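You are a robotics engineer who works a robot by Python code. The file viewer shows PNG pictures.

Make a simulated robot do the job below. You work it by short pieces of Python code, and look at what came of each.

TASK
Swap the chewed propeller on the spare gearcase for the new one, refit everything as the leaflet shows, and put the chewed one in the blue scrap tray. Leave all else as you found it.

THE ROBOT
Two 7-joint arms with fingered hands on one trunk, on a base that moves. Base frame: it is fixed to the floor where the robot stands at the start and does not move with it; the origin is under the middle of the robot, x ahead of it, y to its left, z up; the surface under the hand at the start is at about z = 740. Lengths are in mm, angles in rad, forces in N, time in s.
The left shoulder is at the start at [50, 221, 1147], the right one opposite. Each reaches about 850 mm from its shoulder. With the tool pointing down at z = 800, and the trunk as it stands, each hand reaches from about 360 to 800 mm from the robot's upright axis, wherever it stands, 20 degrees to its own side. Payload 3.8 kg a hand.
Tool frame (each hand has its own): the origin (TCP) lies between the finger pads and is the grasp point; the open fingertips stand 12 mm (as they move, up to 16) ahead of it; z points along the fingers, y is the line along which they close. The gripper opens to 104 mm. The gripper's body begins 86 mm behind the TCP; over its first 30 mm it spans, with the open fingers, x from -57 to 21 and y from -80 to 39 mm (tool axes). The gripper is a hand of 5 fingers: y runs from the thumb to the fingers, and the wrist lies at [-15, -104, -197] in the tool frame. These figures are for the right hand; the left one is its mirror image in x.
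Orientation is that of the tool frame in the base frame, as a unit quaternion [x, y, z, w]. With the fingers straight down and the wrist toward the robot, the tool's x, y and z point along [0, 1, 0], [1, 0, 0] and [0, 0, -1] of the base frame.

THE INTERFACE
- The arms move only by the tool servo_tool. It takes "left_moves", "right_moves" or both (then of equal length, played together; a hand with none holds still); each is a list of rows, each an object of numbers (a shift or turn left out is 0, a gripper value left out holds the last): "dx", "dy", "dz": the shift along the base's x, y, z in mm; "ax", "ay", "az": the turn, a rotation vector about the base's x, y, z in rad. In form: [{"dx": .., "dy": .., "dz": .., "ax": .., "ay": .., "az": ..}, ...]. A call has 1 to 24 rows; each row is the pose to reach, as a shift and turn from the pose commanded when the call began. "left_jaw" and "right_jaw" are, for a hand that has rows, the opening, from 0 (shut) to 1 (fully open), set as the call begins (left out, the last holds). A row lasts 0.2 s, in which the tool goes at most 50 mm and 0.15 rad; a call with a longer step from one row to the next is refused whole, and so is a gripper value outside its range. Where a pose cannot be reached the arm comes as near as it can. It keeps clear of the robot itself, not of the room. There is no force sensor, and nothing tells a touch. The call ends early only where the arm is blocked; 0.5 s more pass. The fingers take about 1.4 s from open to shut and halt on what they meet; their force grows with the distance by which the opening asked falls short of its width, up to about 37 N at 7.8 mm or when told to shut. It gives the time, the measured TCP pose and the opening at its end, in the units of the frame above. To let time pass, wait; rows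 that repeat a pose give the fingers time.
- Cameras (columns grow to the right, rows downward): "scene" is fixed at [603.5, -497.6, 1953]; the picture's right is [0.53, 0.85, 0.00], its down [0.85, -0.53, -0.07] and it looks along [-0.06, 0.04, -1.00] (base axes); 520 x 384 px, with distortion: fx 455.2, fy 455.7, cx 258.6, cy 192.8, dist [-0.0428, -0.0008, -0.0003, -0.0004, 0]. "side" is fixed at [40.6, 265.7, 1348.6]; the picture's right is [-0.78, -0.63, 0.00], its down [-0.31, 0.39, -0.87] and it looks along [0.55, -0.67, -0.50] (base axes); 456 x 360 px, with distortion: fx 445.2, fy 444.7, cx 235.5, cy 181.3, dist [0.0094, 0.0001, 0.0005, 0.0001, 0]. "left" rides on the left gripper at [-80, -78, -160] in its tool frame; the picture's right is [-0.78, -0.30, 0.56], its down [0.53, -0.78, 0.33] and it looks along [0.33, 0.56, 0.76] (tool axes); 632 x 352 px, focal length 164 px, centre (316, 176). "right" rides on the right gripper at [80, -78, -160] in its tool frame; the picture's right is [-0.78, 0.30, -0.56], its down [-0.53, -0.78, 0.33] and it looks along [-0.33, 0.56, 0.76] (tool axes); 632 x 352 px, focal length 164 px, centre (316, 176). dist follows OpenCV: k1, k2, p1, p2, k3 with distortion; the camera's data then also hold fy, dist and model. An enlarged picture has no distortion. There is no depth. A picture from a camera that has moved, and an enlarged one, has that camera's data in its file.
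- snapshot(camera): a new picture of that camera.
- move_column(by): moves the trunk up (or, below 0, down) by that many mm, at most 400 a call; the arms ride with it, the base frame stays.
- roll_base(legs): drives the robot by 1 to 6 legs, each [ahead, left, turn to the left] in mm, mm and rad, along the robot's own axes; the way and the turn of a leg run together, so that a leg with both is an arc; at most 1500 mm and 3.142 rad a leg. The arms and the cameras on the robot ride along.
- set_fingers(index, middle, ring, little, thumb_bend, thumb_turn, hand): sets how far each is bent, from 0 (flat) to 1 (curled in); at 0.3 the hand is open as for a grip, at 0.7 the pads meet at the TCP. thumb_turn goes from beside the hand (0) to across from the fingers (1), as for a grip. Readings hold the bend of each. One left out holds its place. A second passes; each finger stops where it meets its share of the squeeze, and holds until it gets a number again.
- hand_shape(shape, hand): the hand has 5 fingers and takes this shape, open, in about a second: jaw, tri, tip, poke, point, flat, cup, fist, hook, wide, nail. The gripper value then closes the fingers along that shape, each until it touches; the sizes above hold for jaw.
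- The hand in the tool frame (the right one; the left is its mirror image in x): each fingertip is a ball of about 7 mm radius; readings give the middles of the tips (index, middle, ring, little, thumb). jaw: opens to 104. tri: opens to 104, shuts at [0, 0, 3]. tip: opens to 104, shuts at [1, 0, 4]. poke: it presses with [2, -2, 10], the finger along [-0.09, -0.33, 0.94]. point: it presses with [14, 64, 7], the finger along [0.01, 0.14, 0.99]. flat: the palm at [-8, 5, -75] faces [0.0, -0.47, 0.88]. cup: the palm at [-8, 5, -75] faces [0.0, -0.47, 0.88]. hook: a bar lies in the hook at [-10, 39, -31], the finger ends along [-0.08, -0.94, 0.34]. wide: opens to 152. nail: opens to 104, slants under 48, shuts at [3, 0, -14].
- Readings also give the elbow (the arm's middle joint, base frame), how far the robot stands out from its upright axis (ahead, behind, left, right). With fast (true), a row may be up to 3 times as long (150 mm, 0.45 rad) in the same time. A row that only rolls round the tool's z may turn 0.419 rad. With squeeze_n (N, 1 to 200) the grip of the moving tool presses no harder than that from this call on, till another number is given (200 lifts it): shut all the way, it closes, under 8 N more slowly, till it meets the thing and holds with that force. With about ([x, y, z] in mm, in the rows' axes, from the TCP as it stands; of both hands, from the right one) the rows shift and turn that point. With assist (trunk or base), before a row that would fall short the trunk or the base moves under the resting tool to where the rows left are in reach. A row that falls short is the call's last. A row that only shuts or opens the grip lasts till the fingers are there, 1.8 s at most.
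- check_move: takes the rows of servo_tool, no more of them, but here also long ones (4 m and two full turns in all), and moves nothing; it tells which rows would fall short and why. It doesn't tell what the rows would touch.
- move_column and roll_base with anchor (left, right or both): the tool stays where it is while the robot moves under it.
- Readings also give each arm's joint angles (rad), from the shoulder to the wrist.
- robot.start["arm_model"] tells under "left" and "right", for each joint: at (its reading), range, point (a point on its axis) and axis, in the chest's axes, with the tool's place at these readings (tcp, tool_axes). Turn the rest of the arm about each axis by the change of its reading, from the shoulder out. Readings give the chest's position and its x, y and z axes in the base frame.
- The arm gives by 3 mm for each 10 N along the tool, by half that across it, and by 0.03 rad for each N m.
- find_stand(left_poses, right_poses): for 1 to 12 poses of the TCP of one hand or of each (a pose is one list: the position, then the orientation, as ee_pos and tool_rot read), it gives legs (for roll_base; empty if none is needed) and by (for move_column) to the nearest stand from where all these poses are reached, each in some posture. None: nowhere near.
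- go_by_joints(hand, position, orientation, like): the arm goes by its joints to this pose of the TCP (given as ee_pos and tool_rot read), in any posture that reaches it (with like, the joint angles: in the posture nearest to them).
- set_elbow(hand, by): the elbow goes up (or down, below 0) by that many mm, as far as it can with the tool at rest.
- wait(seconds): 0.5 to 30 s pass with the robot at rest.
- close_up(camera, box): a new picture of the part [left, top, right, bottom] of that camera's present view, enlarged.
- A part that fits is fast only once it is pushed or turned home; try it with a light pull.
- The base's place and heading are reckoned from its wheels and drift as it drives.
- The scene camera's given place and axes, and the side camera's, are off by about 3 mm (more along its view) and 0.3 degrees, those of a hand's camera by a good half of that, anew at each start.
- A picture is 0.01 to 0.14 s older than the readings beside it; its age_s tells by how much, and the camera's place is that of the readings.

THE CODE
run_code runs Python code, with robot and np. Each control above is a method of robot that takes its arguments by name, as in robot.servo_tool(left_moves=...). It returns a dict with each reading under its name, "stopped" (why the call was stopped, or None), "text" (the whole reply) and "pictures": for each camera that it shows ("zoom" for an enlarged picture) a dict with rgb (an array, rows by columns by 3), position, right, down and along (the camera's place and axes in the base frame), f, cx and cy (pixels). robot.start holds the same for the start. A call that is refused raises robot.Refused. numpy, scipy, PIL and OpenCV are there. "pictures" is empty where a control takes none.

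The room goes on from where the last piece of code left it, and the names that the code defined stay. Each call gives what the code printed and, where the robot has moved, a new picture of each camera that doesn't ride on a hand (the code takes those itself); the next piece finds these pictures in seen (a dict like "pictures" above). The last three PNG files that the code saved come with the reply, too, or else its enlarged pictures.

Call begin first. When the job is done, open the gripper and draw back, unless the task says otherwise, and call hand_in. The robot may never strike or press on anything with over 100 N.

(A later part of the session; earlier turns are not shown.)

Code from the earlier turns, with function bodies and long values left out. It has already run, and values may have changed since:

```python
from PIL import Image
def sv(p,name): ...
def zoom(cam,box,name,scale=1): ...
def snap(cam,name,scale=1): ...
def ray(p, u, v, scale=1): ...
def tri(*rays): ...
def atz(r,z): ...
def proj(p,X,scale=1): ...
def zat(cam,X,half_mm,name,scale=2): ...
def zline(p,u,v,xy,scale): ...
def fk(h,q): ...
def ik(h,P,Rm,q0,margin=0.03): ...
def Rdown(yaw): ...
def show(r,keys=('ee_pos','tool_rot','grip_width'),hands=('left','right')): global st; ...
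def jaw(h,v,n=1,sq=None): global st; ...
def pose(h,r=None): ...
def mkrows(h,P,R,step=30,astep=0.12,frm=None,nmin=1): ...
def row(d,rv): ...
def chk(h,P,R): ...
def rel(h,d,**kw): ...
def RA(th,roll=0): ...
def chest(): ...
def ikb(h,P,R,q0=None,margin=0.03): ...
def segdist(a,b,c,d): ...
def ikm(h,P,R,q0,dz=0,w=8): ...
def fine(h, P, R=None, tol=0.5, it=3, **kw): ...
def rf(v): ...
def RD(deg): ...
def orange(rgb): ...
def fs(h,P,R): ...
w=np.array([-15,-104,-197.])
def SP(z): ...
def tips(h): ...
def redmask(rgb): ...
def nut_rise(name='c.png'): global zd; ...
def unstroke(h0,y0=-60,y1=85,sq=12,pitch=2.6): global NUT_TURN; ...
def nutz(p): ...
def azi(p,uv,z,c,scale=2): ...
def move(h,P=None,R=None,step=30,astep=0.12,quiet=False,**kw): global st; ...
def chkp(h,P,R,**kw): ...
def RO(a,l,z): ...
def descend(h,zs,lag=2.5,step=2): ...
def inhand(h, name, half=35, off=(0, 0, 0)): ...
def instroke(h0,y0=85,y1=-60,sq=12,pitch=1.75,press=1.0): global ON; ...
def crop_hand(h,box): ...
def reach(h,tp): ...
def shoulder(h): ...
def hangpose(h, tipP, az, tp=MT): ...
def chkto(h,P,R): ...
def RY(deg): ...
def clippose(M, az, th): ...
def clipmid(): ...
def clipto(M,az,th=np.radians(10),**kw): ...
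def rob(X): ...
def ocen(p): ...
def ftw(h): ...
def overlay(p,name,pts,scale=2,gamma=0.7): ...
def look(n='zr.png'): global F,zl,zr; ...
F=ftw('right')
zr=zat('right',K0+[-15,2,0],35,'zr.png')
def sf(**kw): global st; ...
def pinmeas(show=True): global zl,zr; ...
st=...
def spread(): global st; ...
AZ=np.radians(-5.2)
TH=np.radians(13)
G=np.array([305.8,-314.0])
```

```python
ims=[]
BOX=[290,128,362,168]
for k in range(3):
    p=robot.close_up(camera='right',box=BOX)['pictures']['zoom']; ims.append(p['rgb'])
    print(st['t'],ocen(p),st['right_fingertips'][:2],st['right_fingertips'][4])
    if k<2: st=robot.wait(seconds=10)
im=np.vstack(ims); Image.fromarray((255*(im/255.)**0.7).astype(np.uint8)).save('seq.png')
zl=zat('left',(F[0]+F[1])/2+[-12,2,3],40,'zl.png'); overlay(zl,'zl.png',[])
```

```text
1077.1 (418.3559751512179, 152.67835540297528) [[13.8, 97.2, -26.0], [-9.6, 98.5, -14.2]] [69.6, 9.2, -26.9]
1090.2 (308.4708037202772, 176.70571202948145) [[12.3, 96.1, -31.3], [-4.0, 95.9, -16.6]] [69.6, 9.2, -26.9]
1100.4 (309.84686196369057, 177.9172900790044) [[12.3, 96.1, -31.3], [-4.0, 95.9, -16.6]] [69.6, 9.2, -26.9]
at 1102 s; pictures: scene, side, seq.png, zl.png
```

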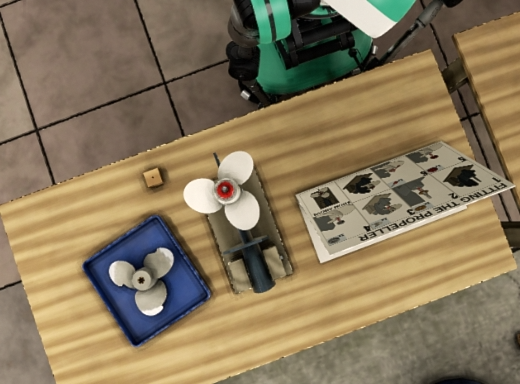

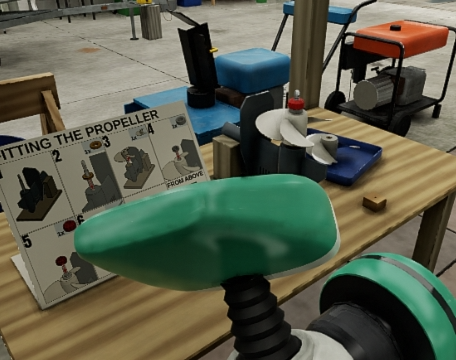

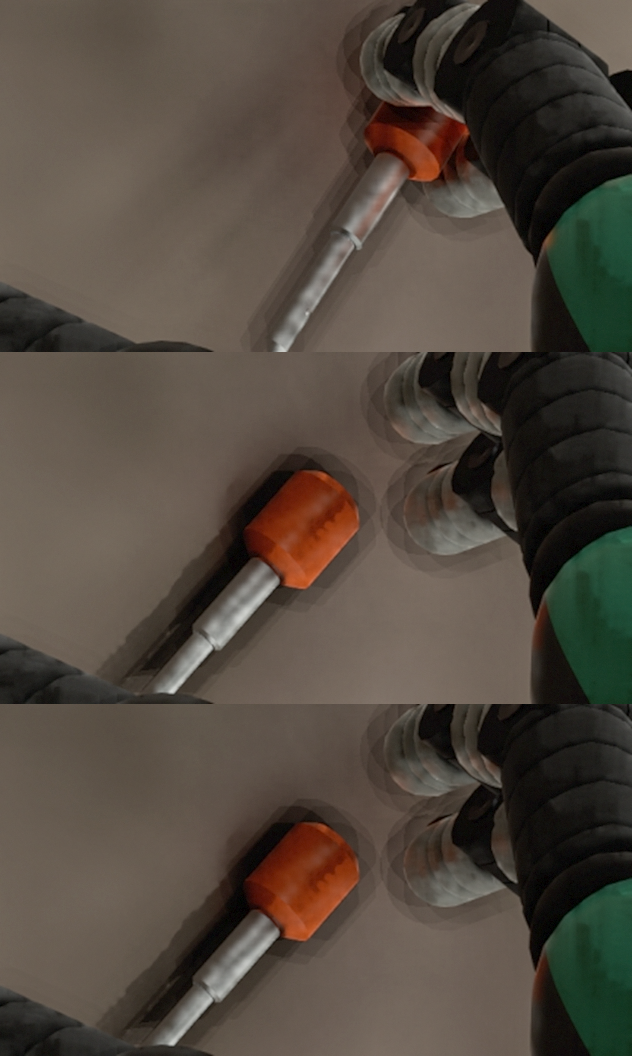

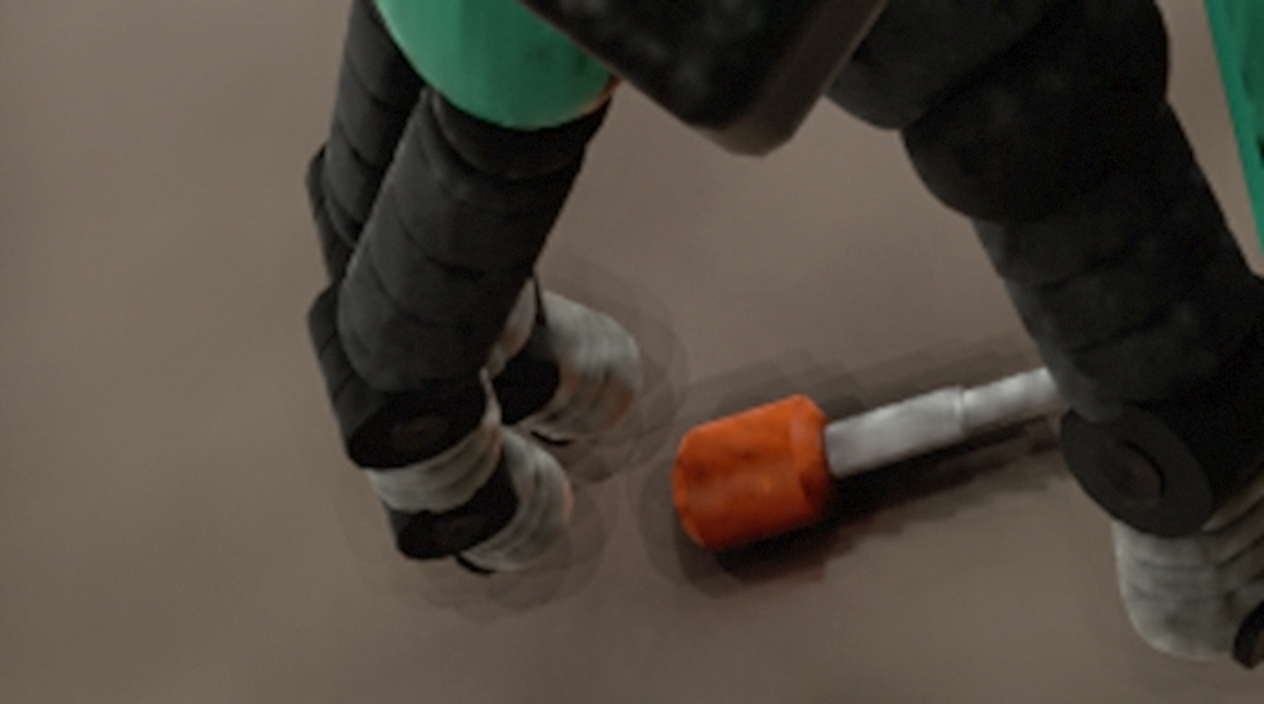

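```python
clipto(np.r_[G+[12,-10],110],AZ,TH,step=12)
st=robot.hand_shape(shape='flat',hand='right'); st=robot.wait(seconds=1); ff=np.array(st['right_fingertips']); print(ff.tolist())
st=robot.hand_shape(shape='cup',hand='right'); st=robot.wait(seconds=1); fc=np.array(st['right_fingertips']); print(fc.tolist())
K0=np.array([297.,-313,6.8])
pinmeas()
```

```text
clip [ 318.96 -324.26  109.45] err [ 1.16 -0.26 -0.55] ([12.3, 96.1, -31.3], [-4.0, 95.9, -16.6]) 1.351
[[10.6, 93.5, -22.0], [-10.4, 105.6, -20.2], [-32.2, 98.2, -24.6], [-54.8, 76.0, -36.3], [40.9, 57.2, -46.6]]
[[19.6, 98.9, -27.7], [-10.0, 109.4, -21.0], [-36.7, 100.8, -28.0], [-64.5, 77.2, -39.7], [53.7, 40.5, -33.9]]
knob R [ 297.  -305.9    6.8] L [ 297.13 -305.46    6.8 ]
at 1111 s; pictures: scene, side, zr.png, zl.png
```

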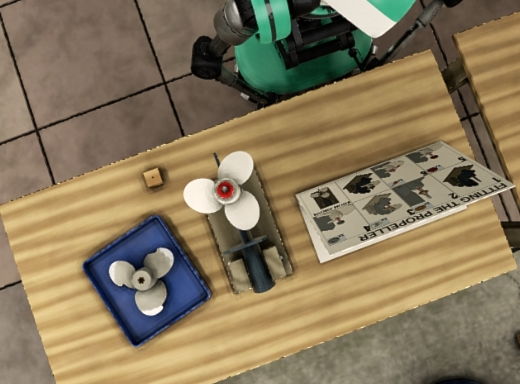

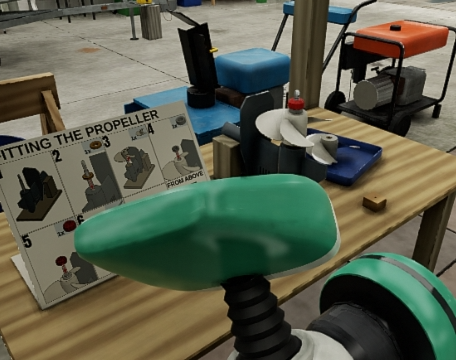

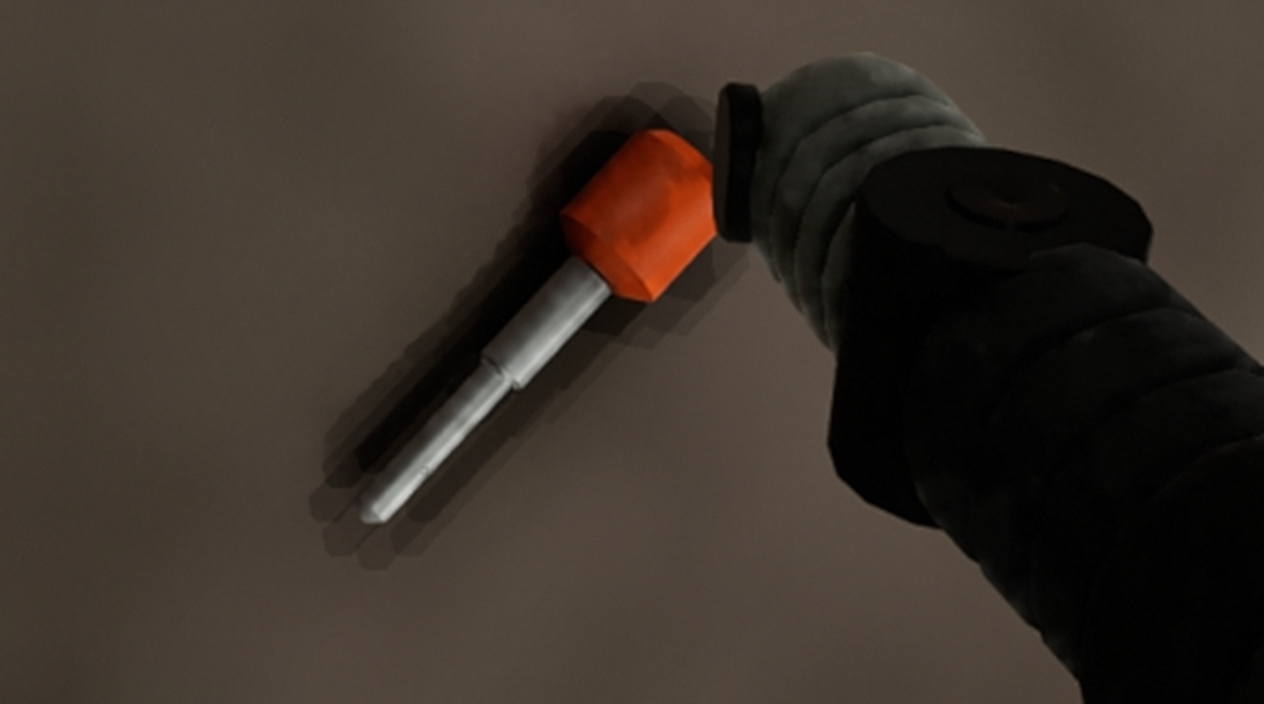

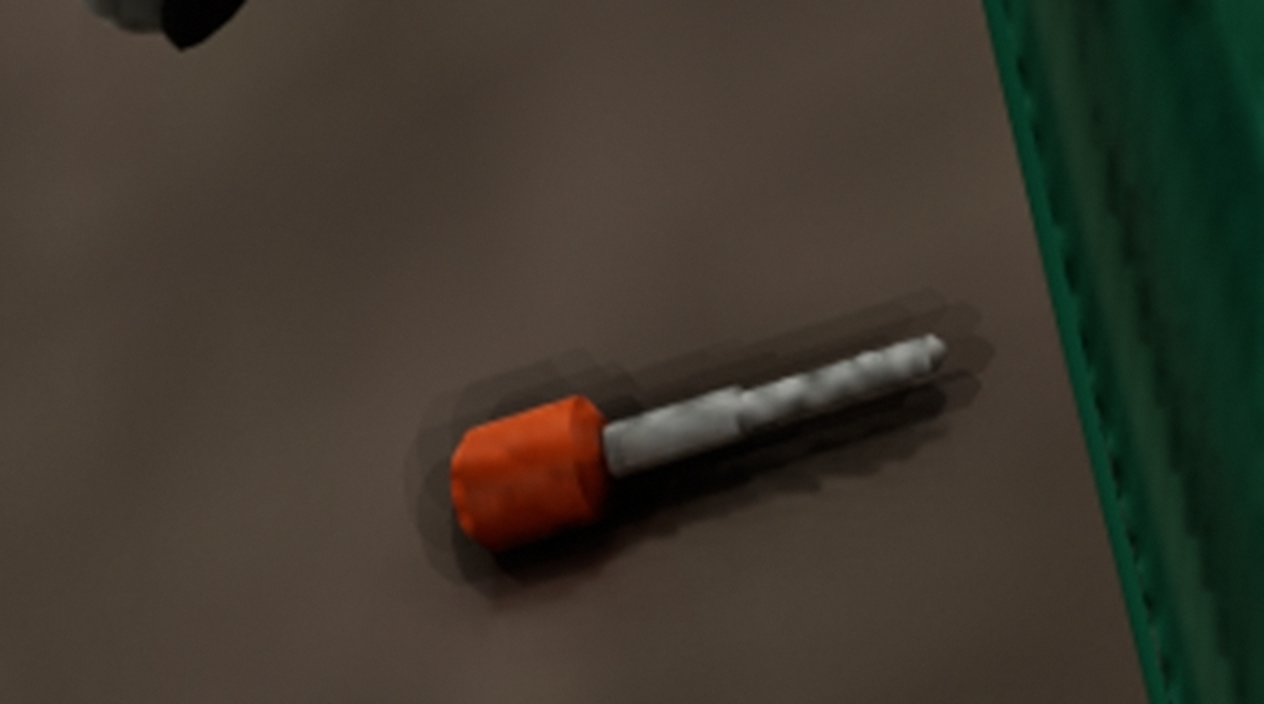

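```python
tp=tri(ray(zr,373,514,2),ray(zl,935,350,2)); kc=tri(ray(zr,643,213,2),ray(zl,*ocen(zl),1)); print(tp,kc)
d=kc[0]-tp[0]; AZ=np.arctan2(d[1],d[0]); print('az',np.degrees(AZ))
K0=np.array([297.2,-305.8,6.8]); print(rob(K0)); G=K0[:2].copy()
FI,FM=fc[0].copy(),fc[1].copy()
for th_ in (10,13,16):
  for z in (5,):
    P,R=clippose(np.r_[G,z],AZ,np.radians(th_)); print(th_,z,chkto('right',P,R), '%.0f'%np.linalg.norm(P+R@w-shoulder('right')))
P,R=clippose(np.r_[G,7.5],AZ,np.radians(13))
for v in list(fc)+list(ff)+[w,[80,-78,-160]]: print(rob(P+R@np.array(v)))
```

```text
(array([ 254.34, -290.71,    2.45]), [0.04, 0.04]) (array([ 297.03, -304.79,    7.45]), [0.08, 0.08])
az -18.260120224841483
[ 314.3 -276.5    6.8]
10 5 every row is in reach 626
13 5 row 7, 8 (row 7: the arm would meet the robot's body; short by 5.0 mm and 0.017 rad; no clear posture reaches the last pose from here) 627
16 5 row 6, 7, 8 (row 6: the arm would meet the robot's body; short by 9.0 mm and 0.017 rad; no clear posture reaches the last pose from here) 628
[ 316.1 -260.5    7.5]
[ 312.5 -292.4    7.5]
[ 304.3 -311.9   27.2]
[ 287.7 -325.6   58.9]
[ 285.3 -204.9   31.3]
[ 306.4 -267.2    9.4]
[ 309.1 -291.3    9.1]
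[ 301.3 -307.3   24.3]
[ 287.  -316.9   53.4]
[ 302.6 -221.5   36.6]
[ 266.5 -184.7  258.1]
[ 284.7 -114.9  181.5]
at 1113 s; pictures: scene, side
```

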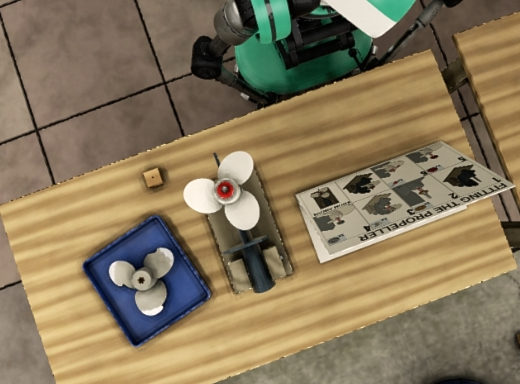

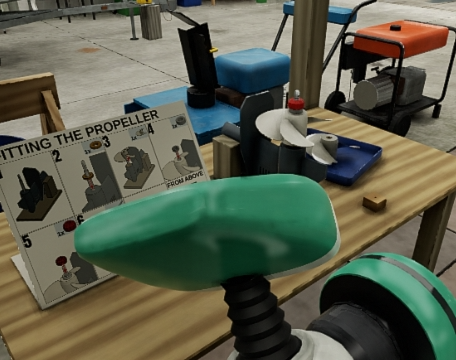

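```python
TH=np.radians(10.5)
b0=np.array([np.cos(AZ),np.sin(AZ),0]); e1=np.array([-np.sin(AZ),np.cos(AZ),0])
G=(K0+2.0*b0+1.0*e1)[:2]+[-1,0]
clipto(np.r_[G+[3,0],70],AZ,TH,step=10,astep=0.06)
clipto(np.r_[G,26],AZ,TH,step=5)
for z in (19,14,10,7.5):
    clipto(np.r_[G,z],AZ,TH,step=1.5)
look(); print(F[0],F[1],[((f-K0)@b0,(f-K0)@e1) for f in F[:2]])
```

```text
clip [ 302.86 -306.02   71.45] err [ 1.45 -0.54  1.45] ([19.6, 98.9, -27.7], [-10.0, 109.4, -21.0]) 1.079
clip [ 300.96 -305.72   27.65] err [ 2.55 -0.24  1.65] ([19.6, 98.9, -27.7], [-10.0, 109.4, -21.0]) 0.672
clip [ 297.86 -305.62   20.75] err [-0.55 -0.14  1.75] ([19.6, 98.9, -27.7], [-10.0, 109.4, -21.0]) 0.579
clip [ 299.16 -305.12   14.45] err [0.75 0.36 0.45] ([19.6, 98.9, -27.7], [-10.0, 109.4, -21.0]) 0.473
clip [ 299.76 -304.62   10.95] err [1.35 0.86 0.95] ([19.6, 98.9, -27.7], [-10.0, 109.4, -21.0]) 0.374
clip [ 299.26 -305.92    8.85] err [ 0.85 -0.44  1.35] ([19.6, 98.9, -27.7], [-10.0, 109.4, -21.0]) 0.272
mid [ 299.26 -305.92    8.85] spacing 32.1 [0.0, 0.0, 0.0, 0.0, 0.34, 0.25]
[ 304.29 -290.67    8.88] [ 294.23 -321.17    8.82] [(np.float64(1.991576394011193), np.float64(16.586508184523872)), (np.float64(1.9956476018711247), np.float64(-15.52728894899827))]
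at 1124 s; pictures: scene, side, zr.png, zl.png
```

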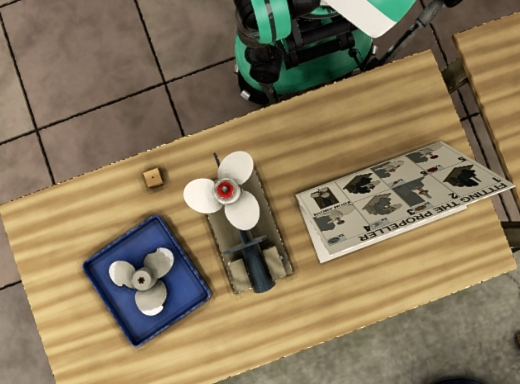

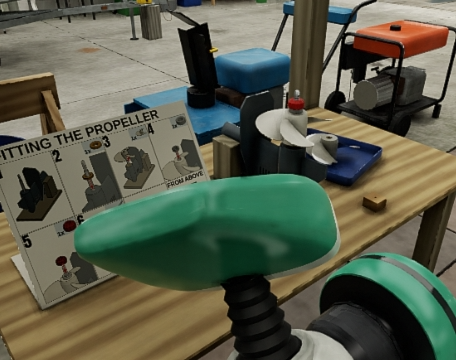

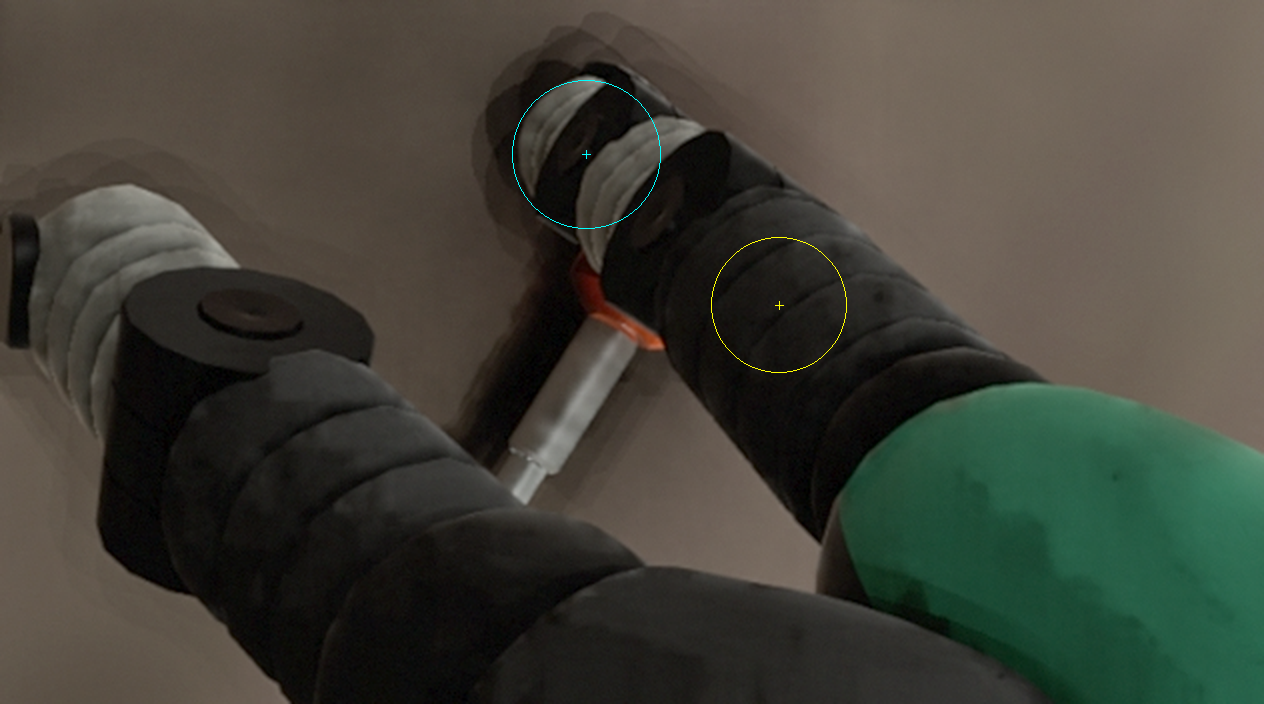

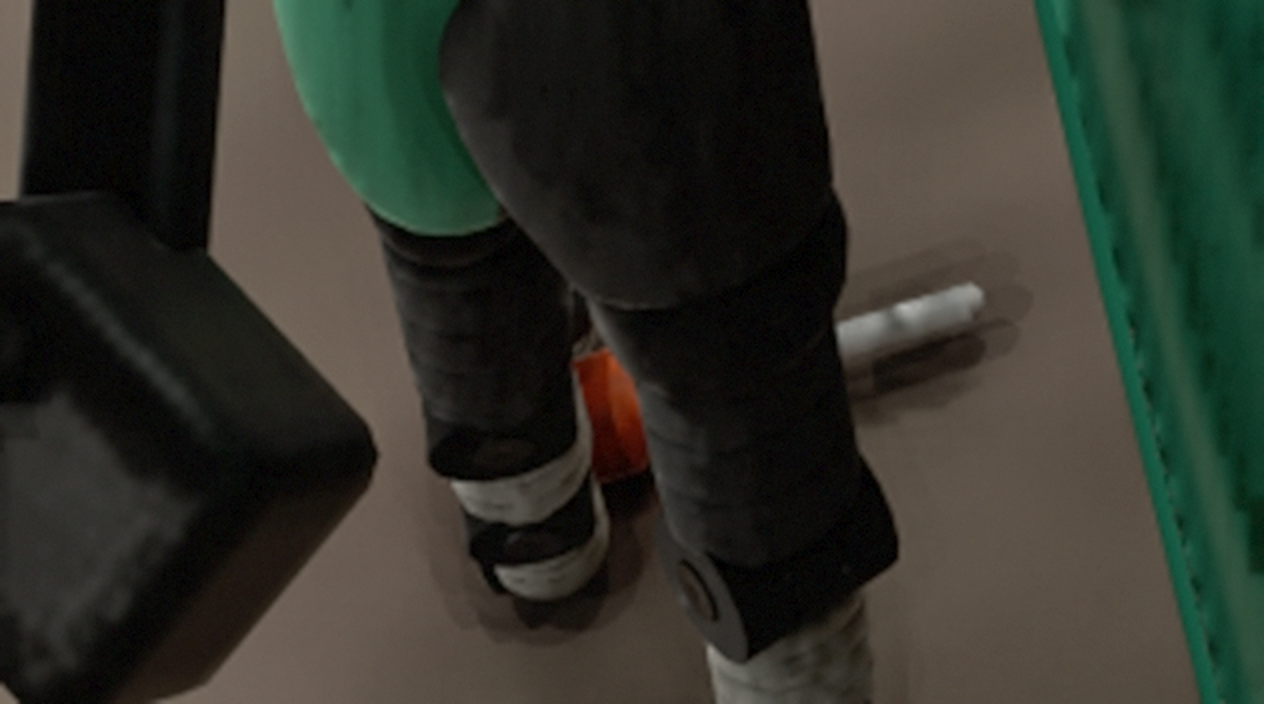

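```python
clipto(np.r_[G,6],AZ,TH,step=1.0)
st=robot.hand_shape(shape='flat',hand='right'); F=ftw('right'); print(st['right_fingertips'][:2],F[0],F[1],np.linalg.norm(F[0]-F[1]))
BOX=[290,124,371,169]
ims=[]
def grab():
    p=robot.close_up(camera='right',box=BOX)['pictures']['zoom']; ims.append(p['rgb']); f=np.array(st['right_fingertips'])
    print(st['t'],np.round(ocen(p) or (0,0),1),f[0],f[1],'%.1f'%np.linalg.norm(f[0]-f[1]))
def sheet(name='seq.png',cols=2):
    L=list(ims)
    while len(L)%cols: L.append(np.zeros_like(L[0]))
    im=np.vstack([np.hstack(L[i:i+cols]) for i in range(0,len(L),cols)]); Image.fromarray((255*(im/255.)**0.7).astype(np.uint8)).save(name)
grab()
clipto(np.r_[G,16],AZ,TH,step=2.0); grab()
st=robot.wait(seconds=3); grab()
st=robot.wait(seconds=5); grab()
sheet()
F=ftw('right'); zl=zat('left',(F[0]+F[1])/2+[-12,2,3],40,'zl.png'); overlay(zl,'zl.png',[])
```

```text
clip [ 299.33 -305.44    7.81] err [0.92 0.04 1.81] ([19.6, 98.9, -27.7], [-10.0, 109.4, -21.0]) 0.232
[[13.9, 96.5, -25.7], [-10.8, 106.9, -20.2]] [ 299.42 -293.54    9.81] [ 292.11 -319.89    8.93] 27.358728040608867
1127.8 [0 0] [ 13.9  96.5 -25.7] [-10.8 106.9 -20.2] 27.4
clip [ 298.83 -306.24   15.81] err [ 0.42 -0.76 -0.19] ([11.9, 95.7, -23.9], [-11.4, 106.3, -19.5]) 0.52
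1129.5 [0 0] [ 11.9  95.7 -23.9] [-11.4 106.3 -19.5] 26.0
1132.7 [390.6  47.8] [ 12.3  96.9 -24.6] [-10.9 106.3 -18.5] 25.8
1138.0 [390.   48.3] [ 12.3  96.9 -24.6] [-11.4 105.6 -19. ] 25.9
at 1140 s; pictures: scene, side, seq.png, zl.png
```

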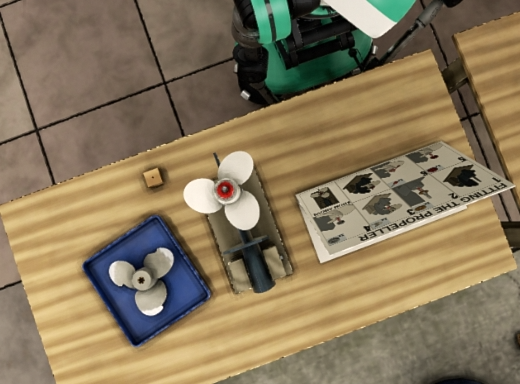

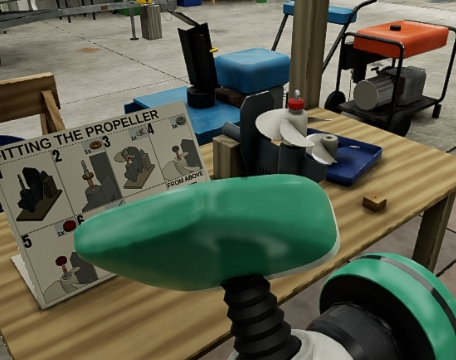

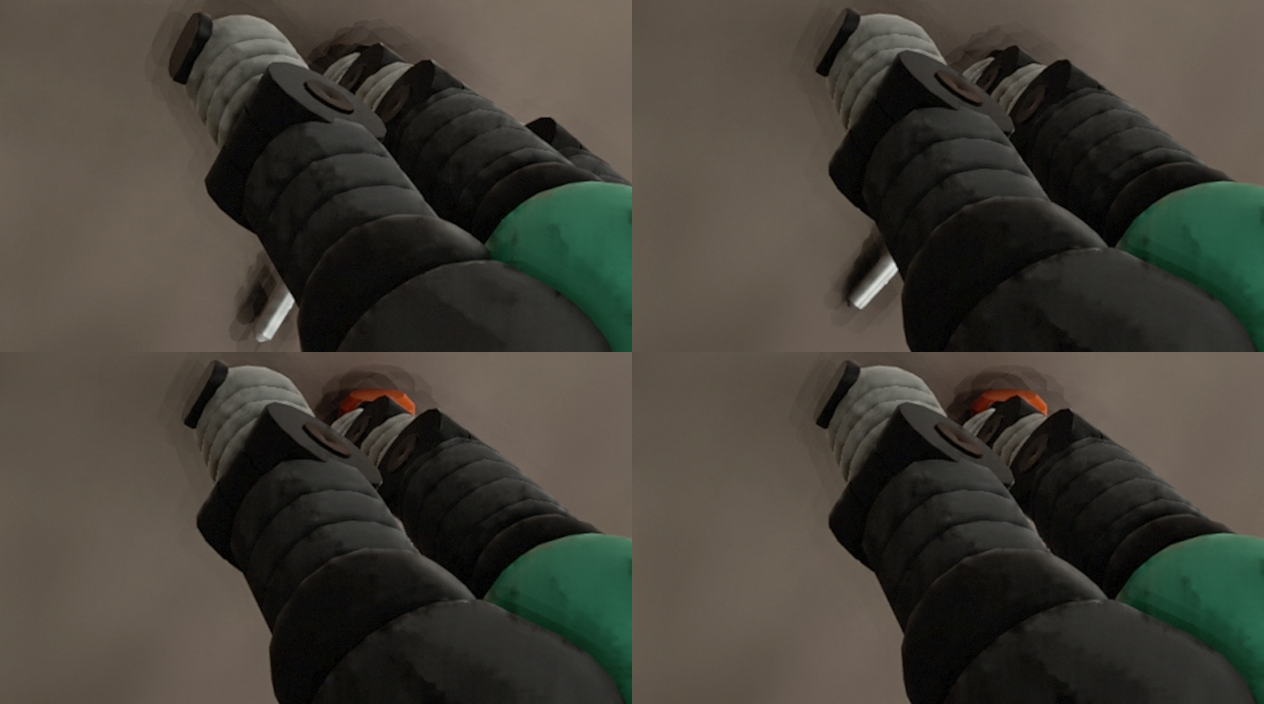

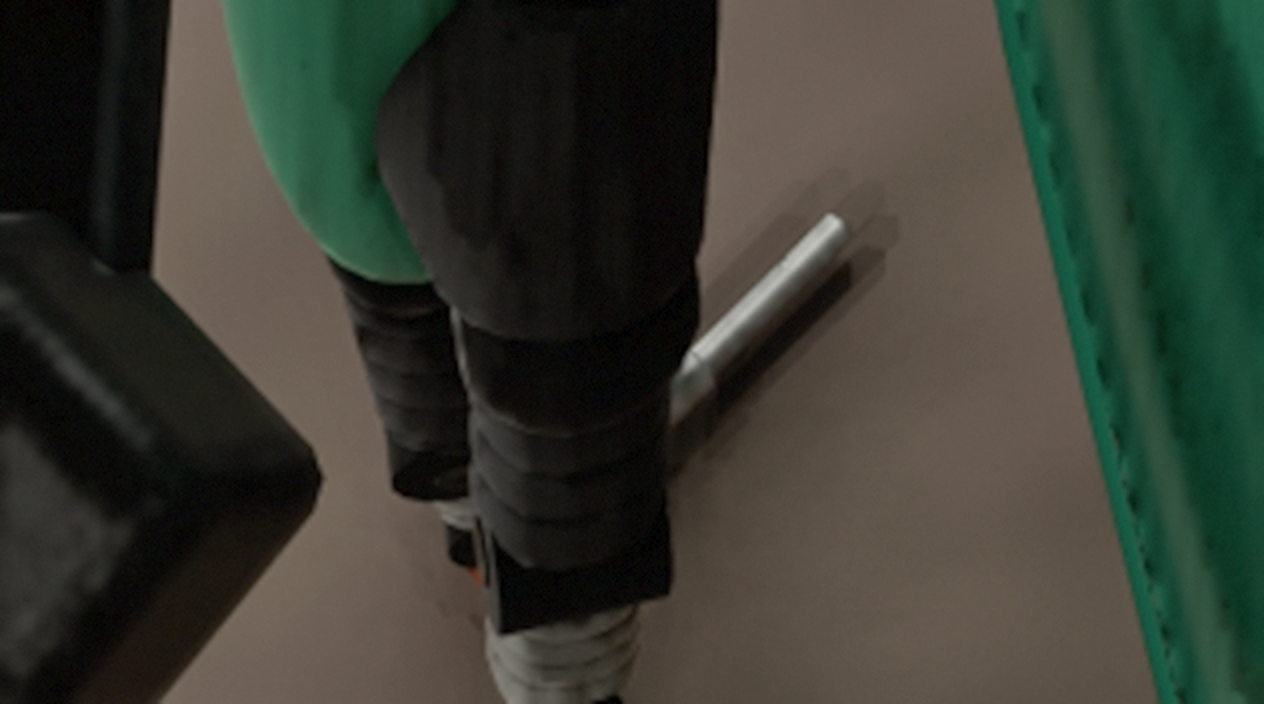

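```python
clipto(np.r_[G+[4,0],45],AZ,TH,step=8)
clipto(np.r_[G+[25,-35],115],AZ,TH,step=12)
st=robot.hand_shape(shape='cup',hand='right')
for v in (0.3,0.15,0.0):
    st=robot.servo_tool(right_moves=[{}],right_jaw=v); st=robot.wait(seconds=0.7); print(v,st['right_fingertips'],st['right_bend'])
K0=np.array([305.,-295,6.8])
pinmeas()
```

```text
clip [ 304.03 -304.54   45.21] err [1.62 0.94 0.21] ([12.3, 96.9, -24.6], [-11.4, 105.6, -19.0]) 0.874
clip [ 324.93 -340.74  115.21] err [ 1.52 -0.26  0.21] ([12.3, 96.9, -24.6], [-11.4, 105.6, -19.0]) 1.328
0.3 [[16.8, 74.1, -8.1], [-9.9, 84.2, 0.3], [-35.0, 76.3, -6.2], [-58.4, 56.9, -21.8], [52.7, 40.0, -33.3]] [0.2, 0.15, 0.18, 0.28, 0.76, 0.25]
0.15 [[15.4, 65.8, -3.0], [-10.3, 72.8, 4.0], [-33.3, 65.2, -0.4], [-57.4, 49.4, -18.3], [54.1, 41.4, -34.9]] [0.27, 0.21, 0.25, 0.38, 0.34, 0.25]
0.0 [[8.9, 17.6, -2.6], [-10.3, 18.8, 4.0], [-27.2, 13.8, -1.8], [-45.7, 7.9, -17.6], [54.1, 41.4, -34.9]] [0.69, 0.6, 0.66, 0.72, 0.73, 0.19]
knob R [ 298.15 -309.32    6.8 ] L [ 299.06 -307.69    6.8 ]
at 1154 s; pictures: scene, side, zr.png, zl.png
```

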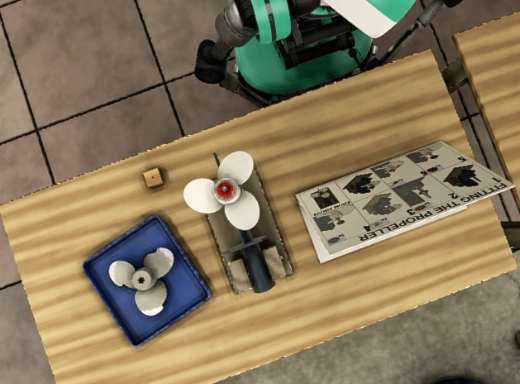

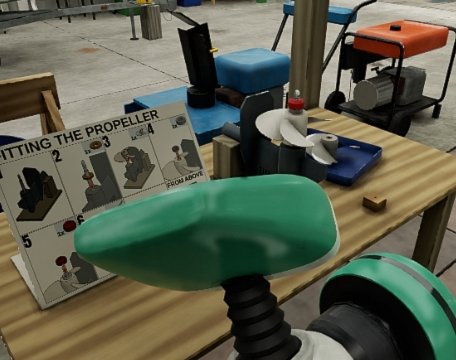

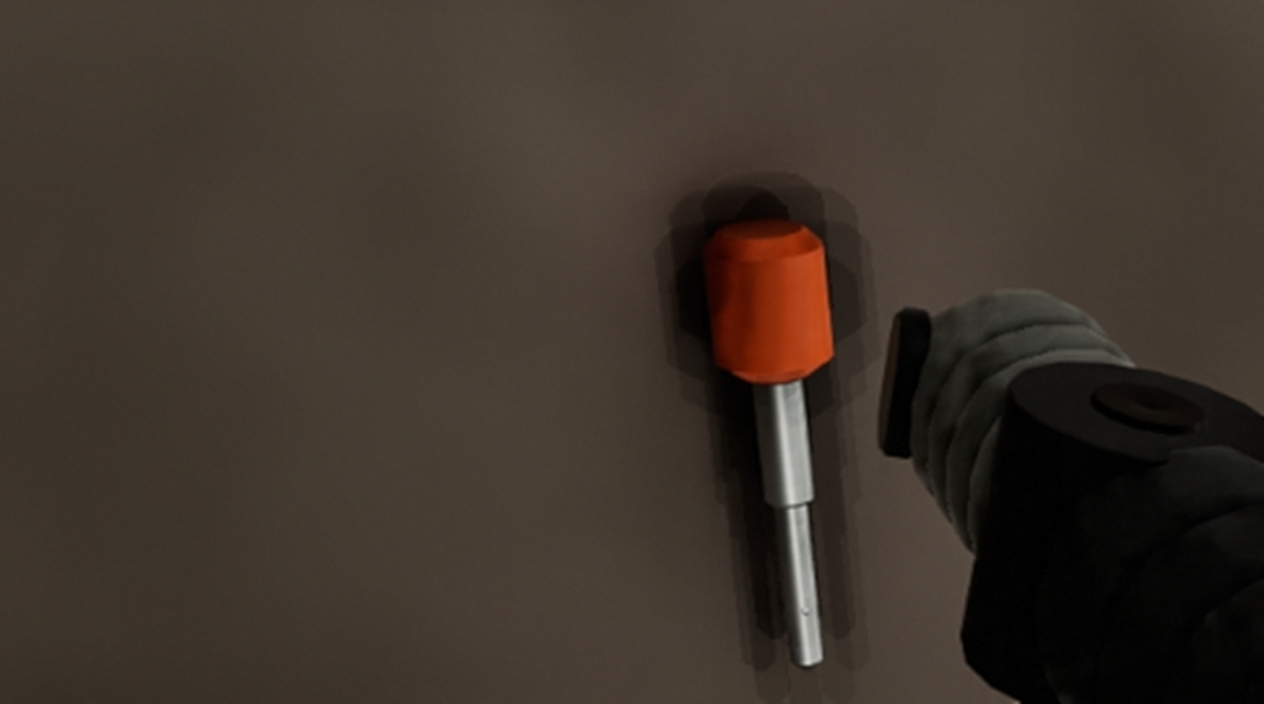

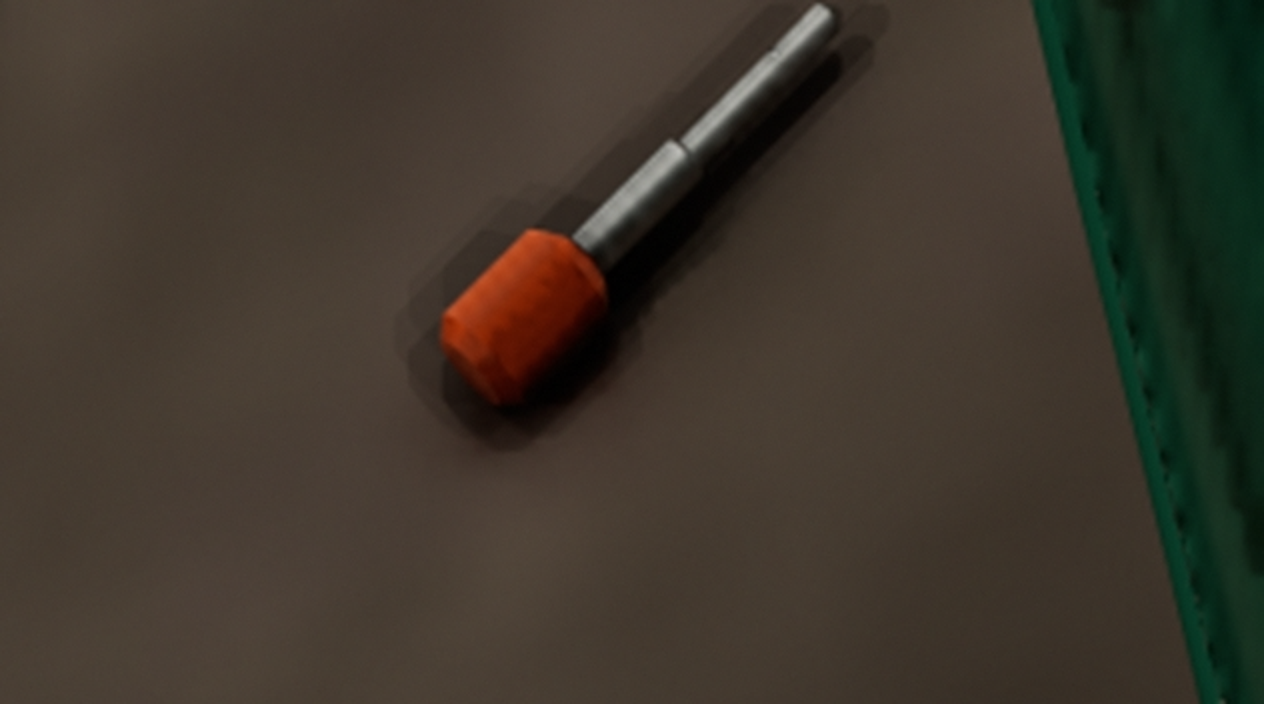

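```python
tp=tri(ray(zr,807,662,2),ray(zl,825,14,2)); kc=tri(ray(zr,*ocen(zr),1),ray(zl,*ocen(zl),1)); print(tp,kc)
d=kc[0]-tp[0]; PAZ=np.arctan2(d[1],d[0]); print('az',np.degrees(PAZ))
K0=np.array([298.4,-309.0,6.8]); G=K0[:2].copy()
def spread(v=0.33,m=0.19,sq=200):
    global st
    st=robot.hand_shape(shape='cup',hand='right')
    st=robot.servo_tool(right_moves=[{}],right_jaw=v,squeeze_n=sq); st=robot.wait(seconds=0.5)
    sf(middle=m+0.1); f=sf(middle=m); print(st['right_fingertips']); return f
f0=spread()
f1=sf(index=0.17); st=robot.wait(seconds=1); f1=np.array(st['right_fingertips']); print(f1[:2])
f0=spread()
FM=f0[1].copy(); FI=f1[0].copy(); FI[0]=FM[0]+27
print(FI,FM)
for az_ in (25,15,5):
  for th_ in (10,14,18):
    P,R=clippose(np.r_[G,6],np.radians(az_),np.radians(th_)); print(az_,th_,chkto('right',P,R)[:70], '%.0f'%np.linalg.norm(P+R@w-shoulder('right')),rob(P+R@w),rob(P+R@[80,-78,-160]))
```

```text
(array([ 255.62, -323.04,    5.01]), [0.71, 0.71]) (array([ 298.55, -309.86,    5.04]), [0.65, 0.65])
az 17.072348374138954
{'middle': 0.29000000000000004} [0.17, 0.28] [15.8 77.6 -7.8] [-10.7  62.9   3.7] 32.4
{'middle': 0.19} [0.17, 0.19] [15.8 77.6 -7.8] [-11.1  77.6   0.7] 28.2
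[[15.8, 77.6, -7.8], [-11.1, 77.6, 0.7], [-34.7, 77.7, -7.6], [-58.5, 57.9, -22.9], [54.4, 41.2, -35.2]]
{'index': 0.17} [0.16, 0.19] [ 7.7 77.  -7.3] [-11.1  77.6   0.7] 20.4
[[  7.7  77.   -7.3]
 [-11.1  77.6   0.7]]
{'middle': 0.29000000000000004} [0.18, 0.28] [17.2 77.3 -8.2] [-11.1  62.8   4.3] 34.2
{'middle': 0.19} [0.18, 0.19] [17.2 77.3 -8.2] [-11.3  77.4  -0.1] 29.6
[[17.2, 77.3, -8.2], [-11.3, 77.4, -0.1], [-35.1, 77.6, -7.4], [-60.3, 59.0, -22.6], [54.3, 40.0, -35.2]]
[15.7 77.  -7.3] [-11.3  77.4  -0.1]
25 10 every row is in reach 617 [ 258.1 -278.1  265.1] [ 200.7 -218.8  199.8]
25 14 every row is in reach 619 [ 243.7 -288.8  261.3] [ 190.  -226.8  195.5]
25 18 every row is in reach 623 [ 229.6 -299.4  256.2] [ 179.5 -234.6  190.1]
15 10 every row is in reach 616 [ 259.2 -268.   265.1] [ 213.  -199.6  199.8]
15 14 every row is in reach 618 [ 243.2 -276.1  261.3] [ 201.  -205.7  195.5]
15 18 every row is in reach 621 [ 227.4 -284.1  256.2] [ 189.4 -211.6  190.1]
5 10 every row is in reach 616 [ 262.  -258.3  265.1] [ 228.4 -182.9  199.8]
5 14 every row is in reach 617 [ 244.9 -263.5  261.3] [ 215.6 -186.8  195.5]
5 18 every row is in reach 620 [ 228.  -268.6  256.2] [ 203.1 -190.6  190.1]
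at 1169 s; pictures: scene, side
```

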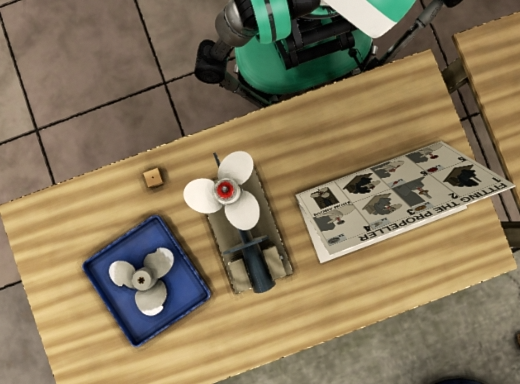

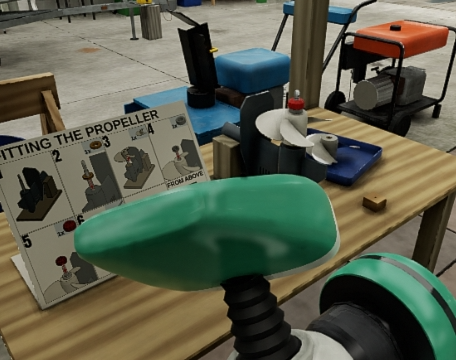

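```python
zs=zoom('scene',[220,30,330,112],'zs.png',2)
b=snap('right','r.png',2)
pts=[]
for az_,th_ in ((17,10),(17,14)):
    P,R=clippose(np.r_[G,6],np.radians(az_),np.radians(th_)); pts.append((P+R@[80,-78,-160],25,'red' if th_==10 else 'yellow'))
overlay(zs,'zs.png',pts)
a=snap('left','l.png',2); overlay(a,'l.png',pts); overlay(b,'r.png',pts)
print(rob(b['position']))
```

```text
[ 325.6 -145.4  291.4]
at 1173 s; pictures: zs.png, l.png, r.png
```

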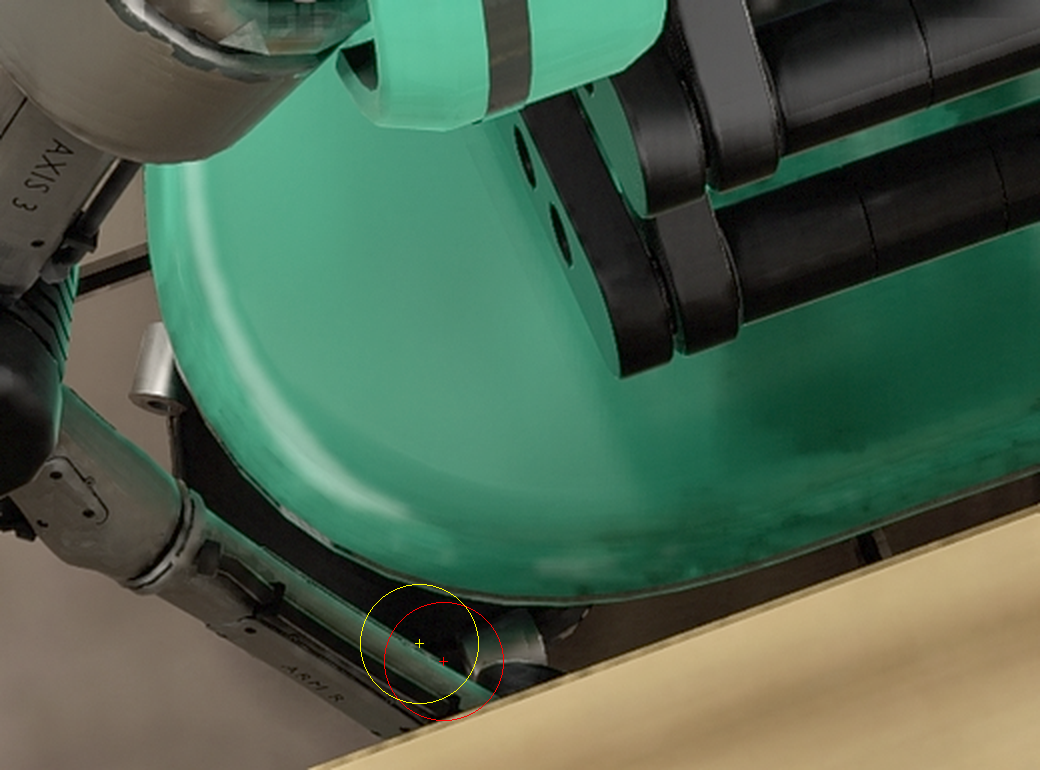

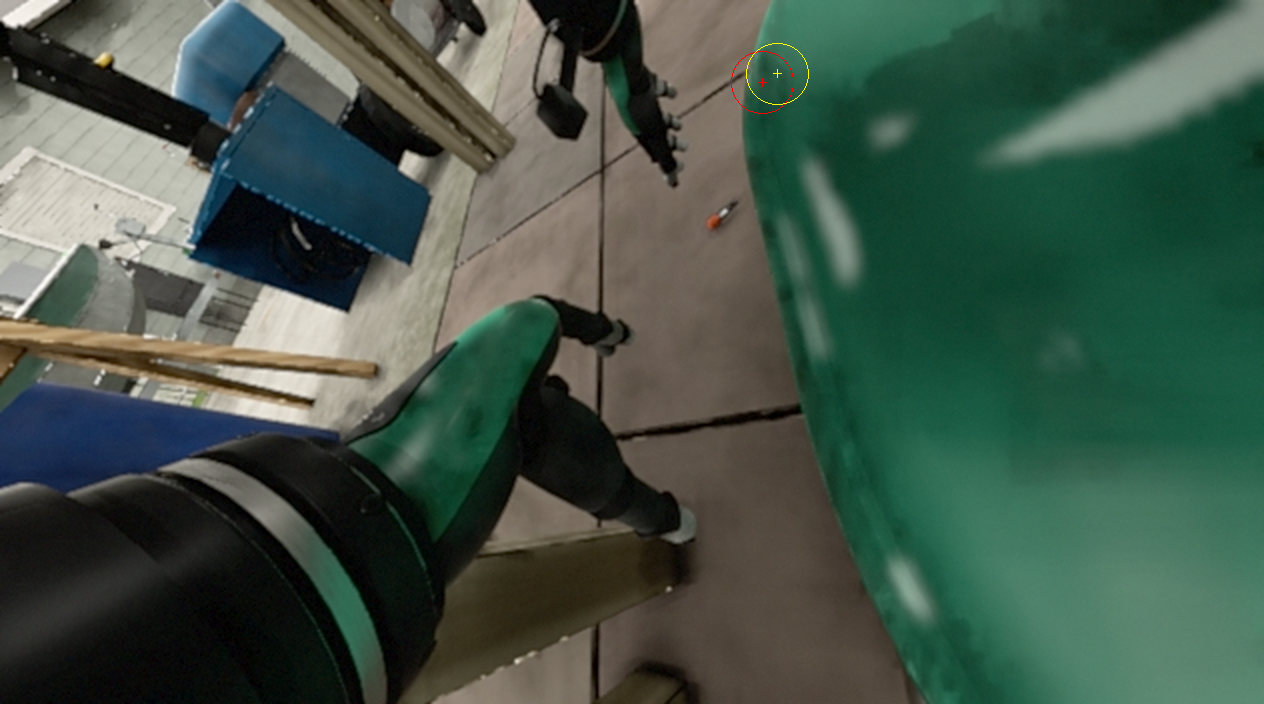

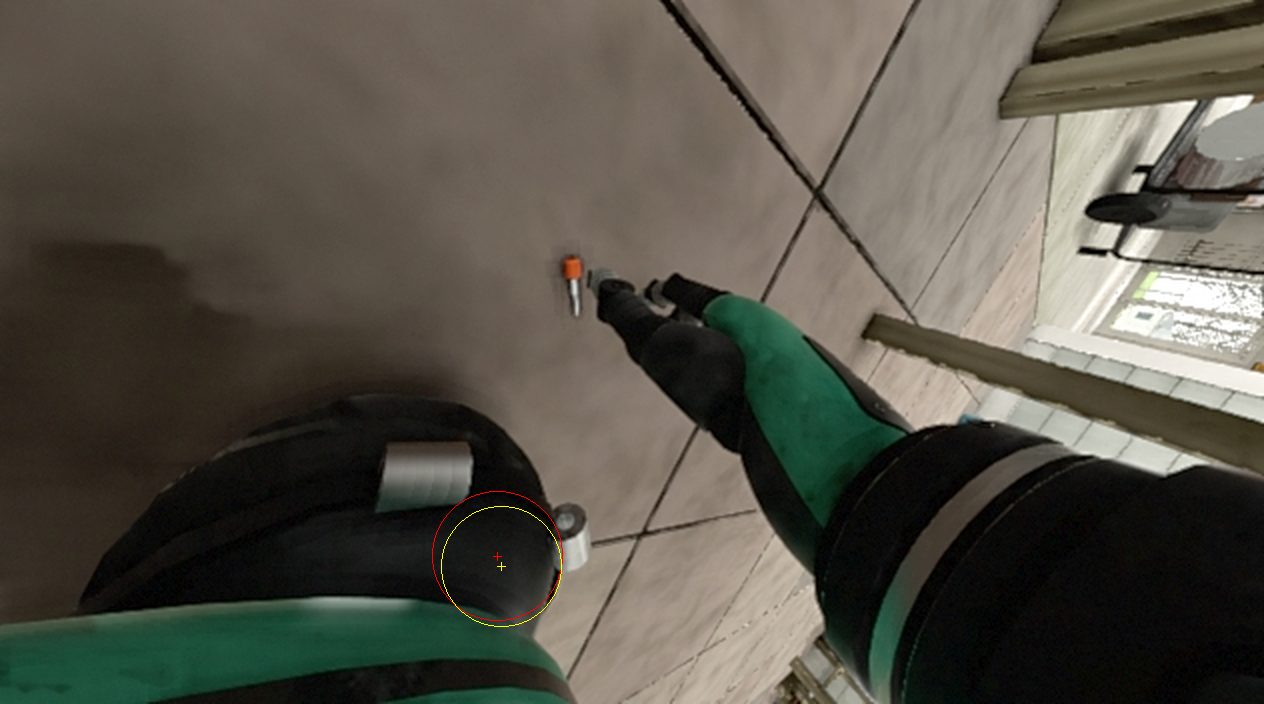

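```python
for u in ((425,475),(570,535)):
    for v in ((505,640),(158,368)):
        X,e=tri(ray(b,*u,2),ray(zs,*v,2)); print(u,v,rob(X),e)
for uv in ((550,603),(420,585),(300,520),(200,410),(800,555)):
    print([rob(atz(ray(zs,*uv,2),z)) for z in (220,)])
for back in (0,20,35):
  for az_ in (17,7):
    for th_ in (5,9):
      P,R=clippose(np.r_[G+back*np.array([np.cos(-0.206),np.sin(-0.206)]),7],np.radians(az_),np.radians(th_)); print(back,az_,th_, '%.0f'%np.linalg.norm(P+R@w-shoulder('right')),rob(P+R@w),rob(P+R@[80,-78,-160]))
```

```text
(425, 475) (505, 640) [ 202.4 -175.9  149.8] [7.54, 7.54]
(425, 475) (158, 368) [ -71.3 -255.6 -175.2] [12.29, 12.29]
(570, 535) (505, 640) [ 234.8 -193.7  233.4] [19.93, 19.93]
(570, 535) (158, 368) [  62.2 -297.7  117. ] [48.57, 48.57]
[array([ 207.4, -155.6,  220. ])]
[array([ 181.5, -203.8,  220. ])]
[array([ 138.3, -241.1,  220. ])]
[array([  79.9, -264.2,  220. ])]
[array([224.4, -50.7, 220. ])]
0 17 5 615 [ 278.8 -259.   269.1] [ 225.2 -195.   205. ]
0 17 9 615 [ 262.8 -267.8  266.8] [ 213.2 -201.7  201.8]
0 7 5 616 [ 282.9 -252.9  269.1] [ 241.3 -180.5  205. ]
0 7 9 615 [ 265.6 -258.7  266.8] [ 228.3 -185.   201.8]
20 17 5 620 [ 298.8 -259.   269.1] [ 245.2 -195.   205. ]
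20 17 9 619 [ 282.8 -267.8  266.8] [ 233.2 -201.7  201.8]
20 7 5 620 [ 302.9 -252.9  269.1] [ 261.3 -180.5  205. ]
20 7 9 619 [ 285.6 -258.7  266.8] [ 248.3 -185.   201.8]
35 17 5 623 [ 313.8 -259.   269.1] [ 260.2 -195.   205. ]
35 17 9 622 [ 297.8 -267.8  266.8] [ 248.2 -201.7  201.8]
35 7 5 624 [ 317.9 -252.9  269.1] [ 276.3 -180.5  205. ]
35 7 9 622 [ 300.6 -258.7  266.8] [ 263.3 -185.   201.8]
at 1173 s; pictures: none, as the robot has not moved
```

```python
st=robot.roll_base(legs=[[-25,0,0]]); print(st['robot x, y, heading'])
CMD={h:pose(h) for h in ('left','right')}
AZ=np.radians(11); TH=np.radians(13)
clipto(np.r_[G+[12,-6],85],AZ,TH,step=10,astep=0.06)
pinmeas()
P,R=clippose(np.r_[G,6],AZ,TH); print(chkto('right',P,R)[:70], '%.0f'%np.linalg.norm(P+R@w-shoulder('right')),rob(P+R@w),rob(P+R@[80,-78,-160]))
```

```text
[18.7, 34.5, -0.208]
clip [ 310.79 -314.63   85.75] err [0.39 0.37 0.75] ([17.2, 77.3, -8.2], [-11.3, 77.4, -0.1]) 1.197
knob R [ 294.35 -307.97    6.8 ] L [ 298.54 -307.52    6.8 ]
every row is in reach 620 [ 276.1 -268.5  262.3] [ 237.7 -195.8  196.6]
at 1181 s; pictures: scene, side, zr.png, zl.png
```

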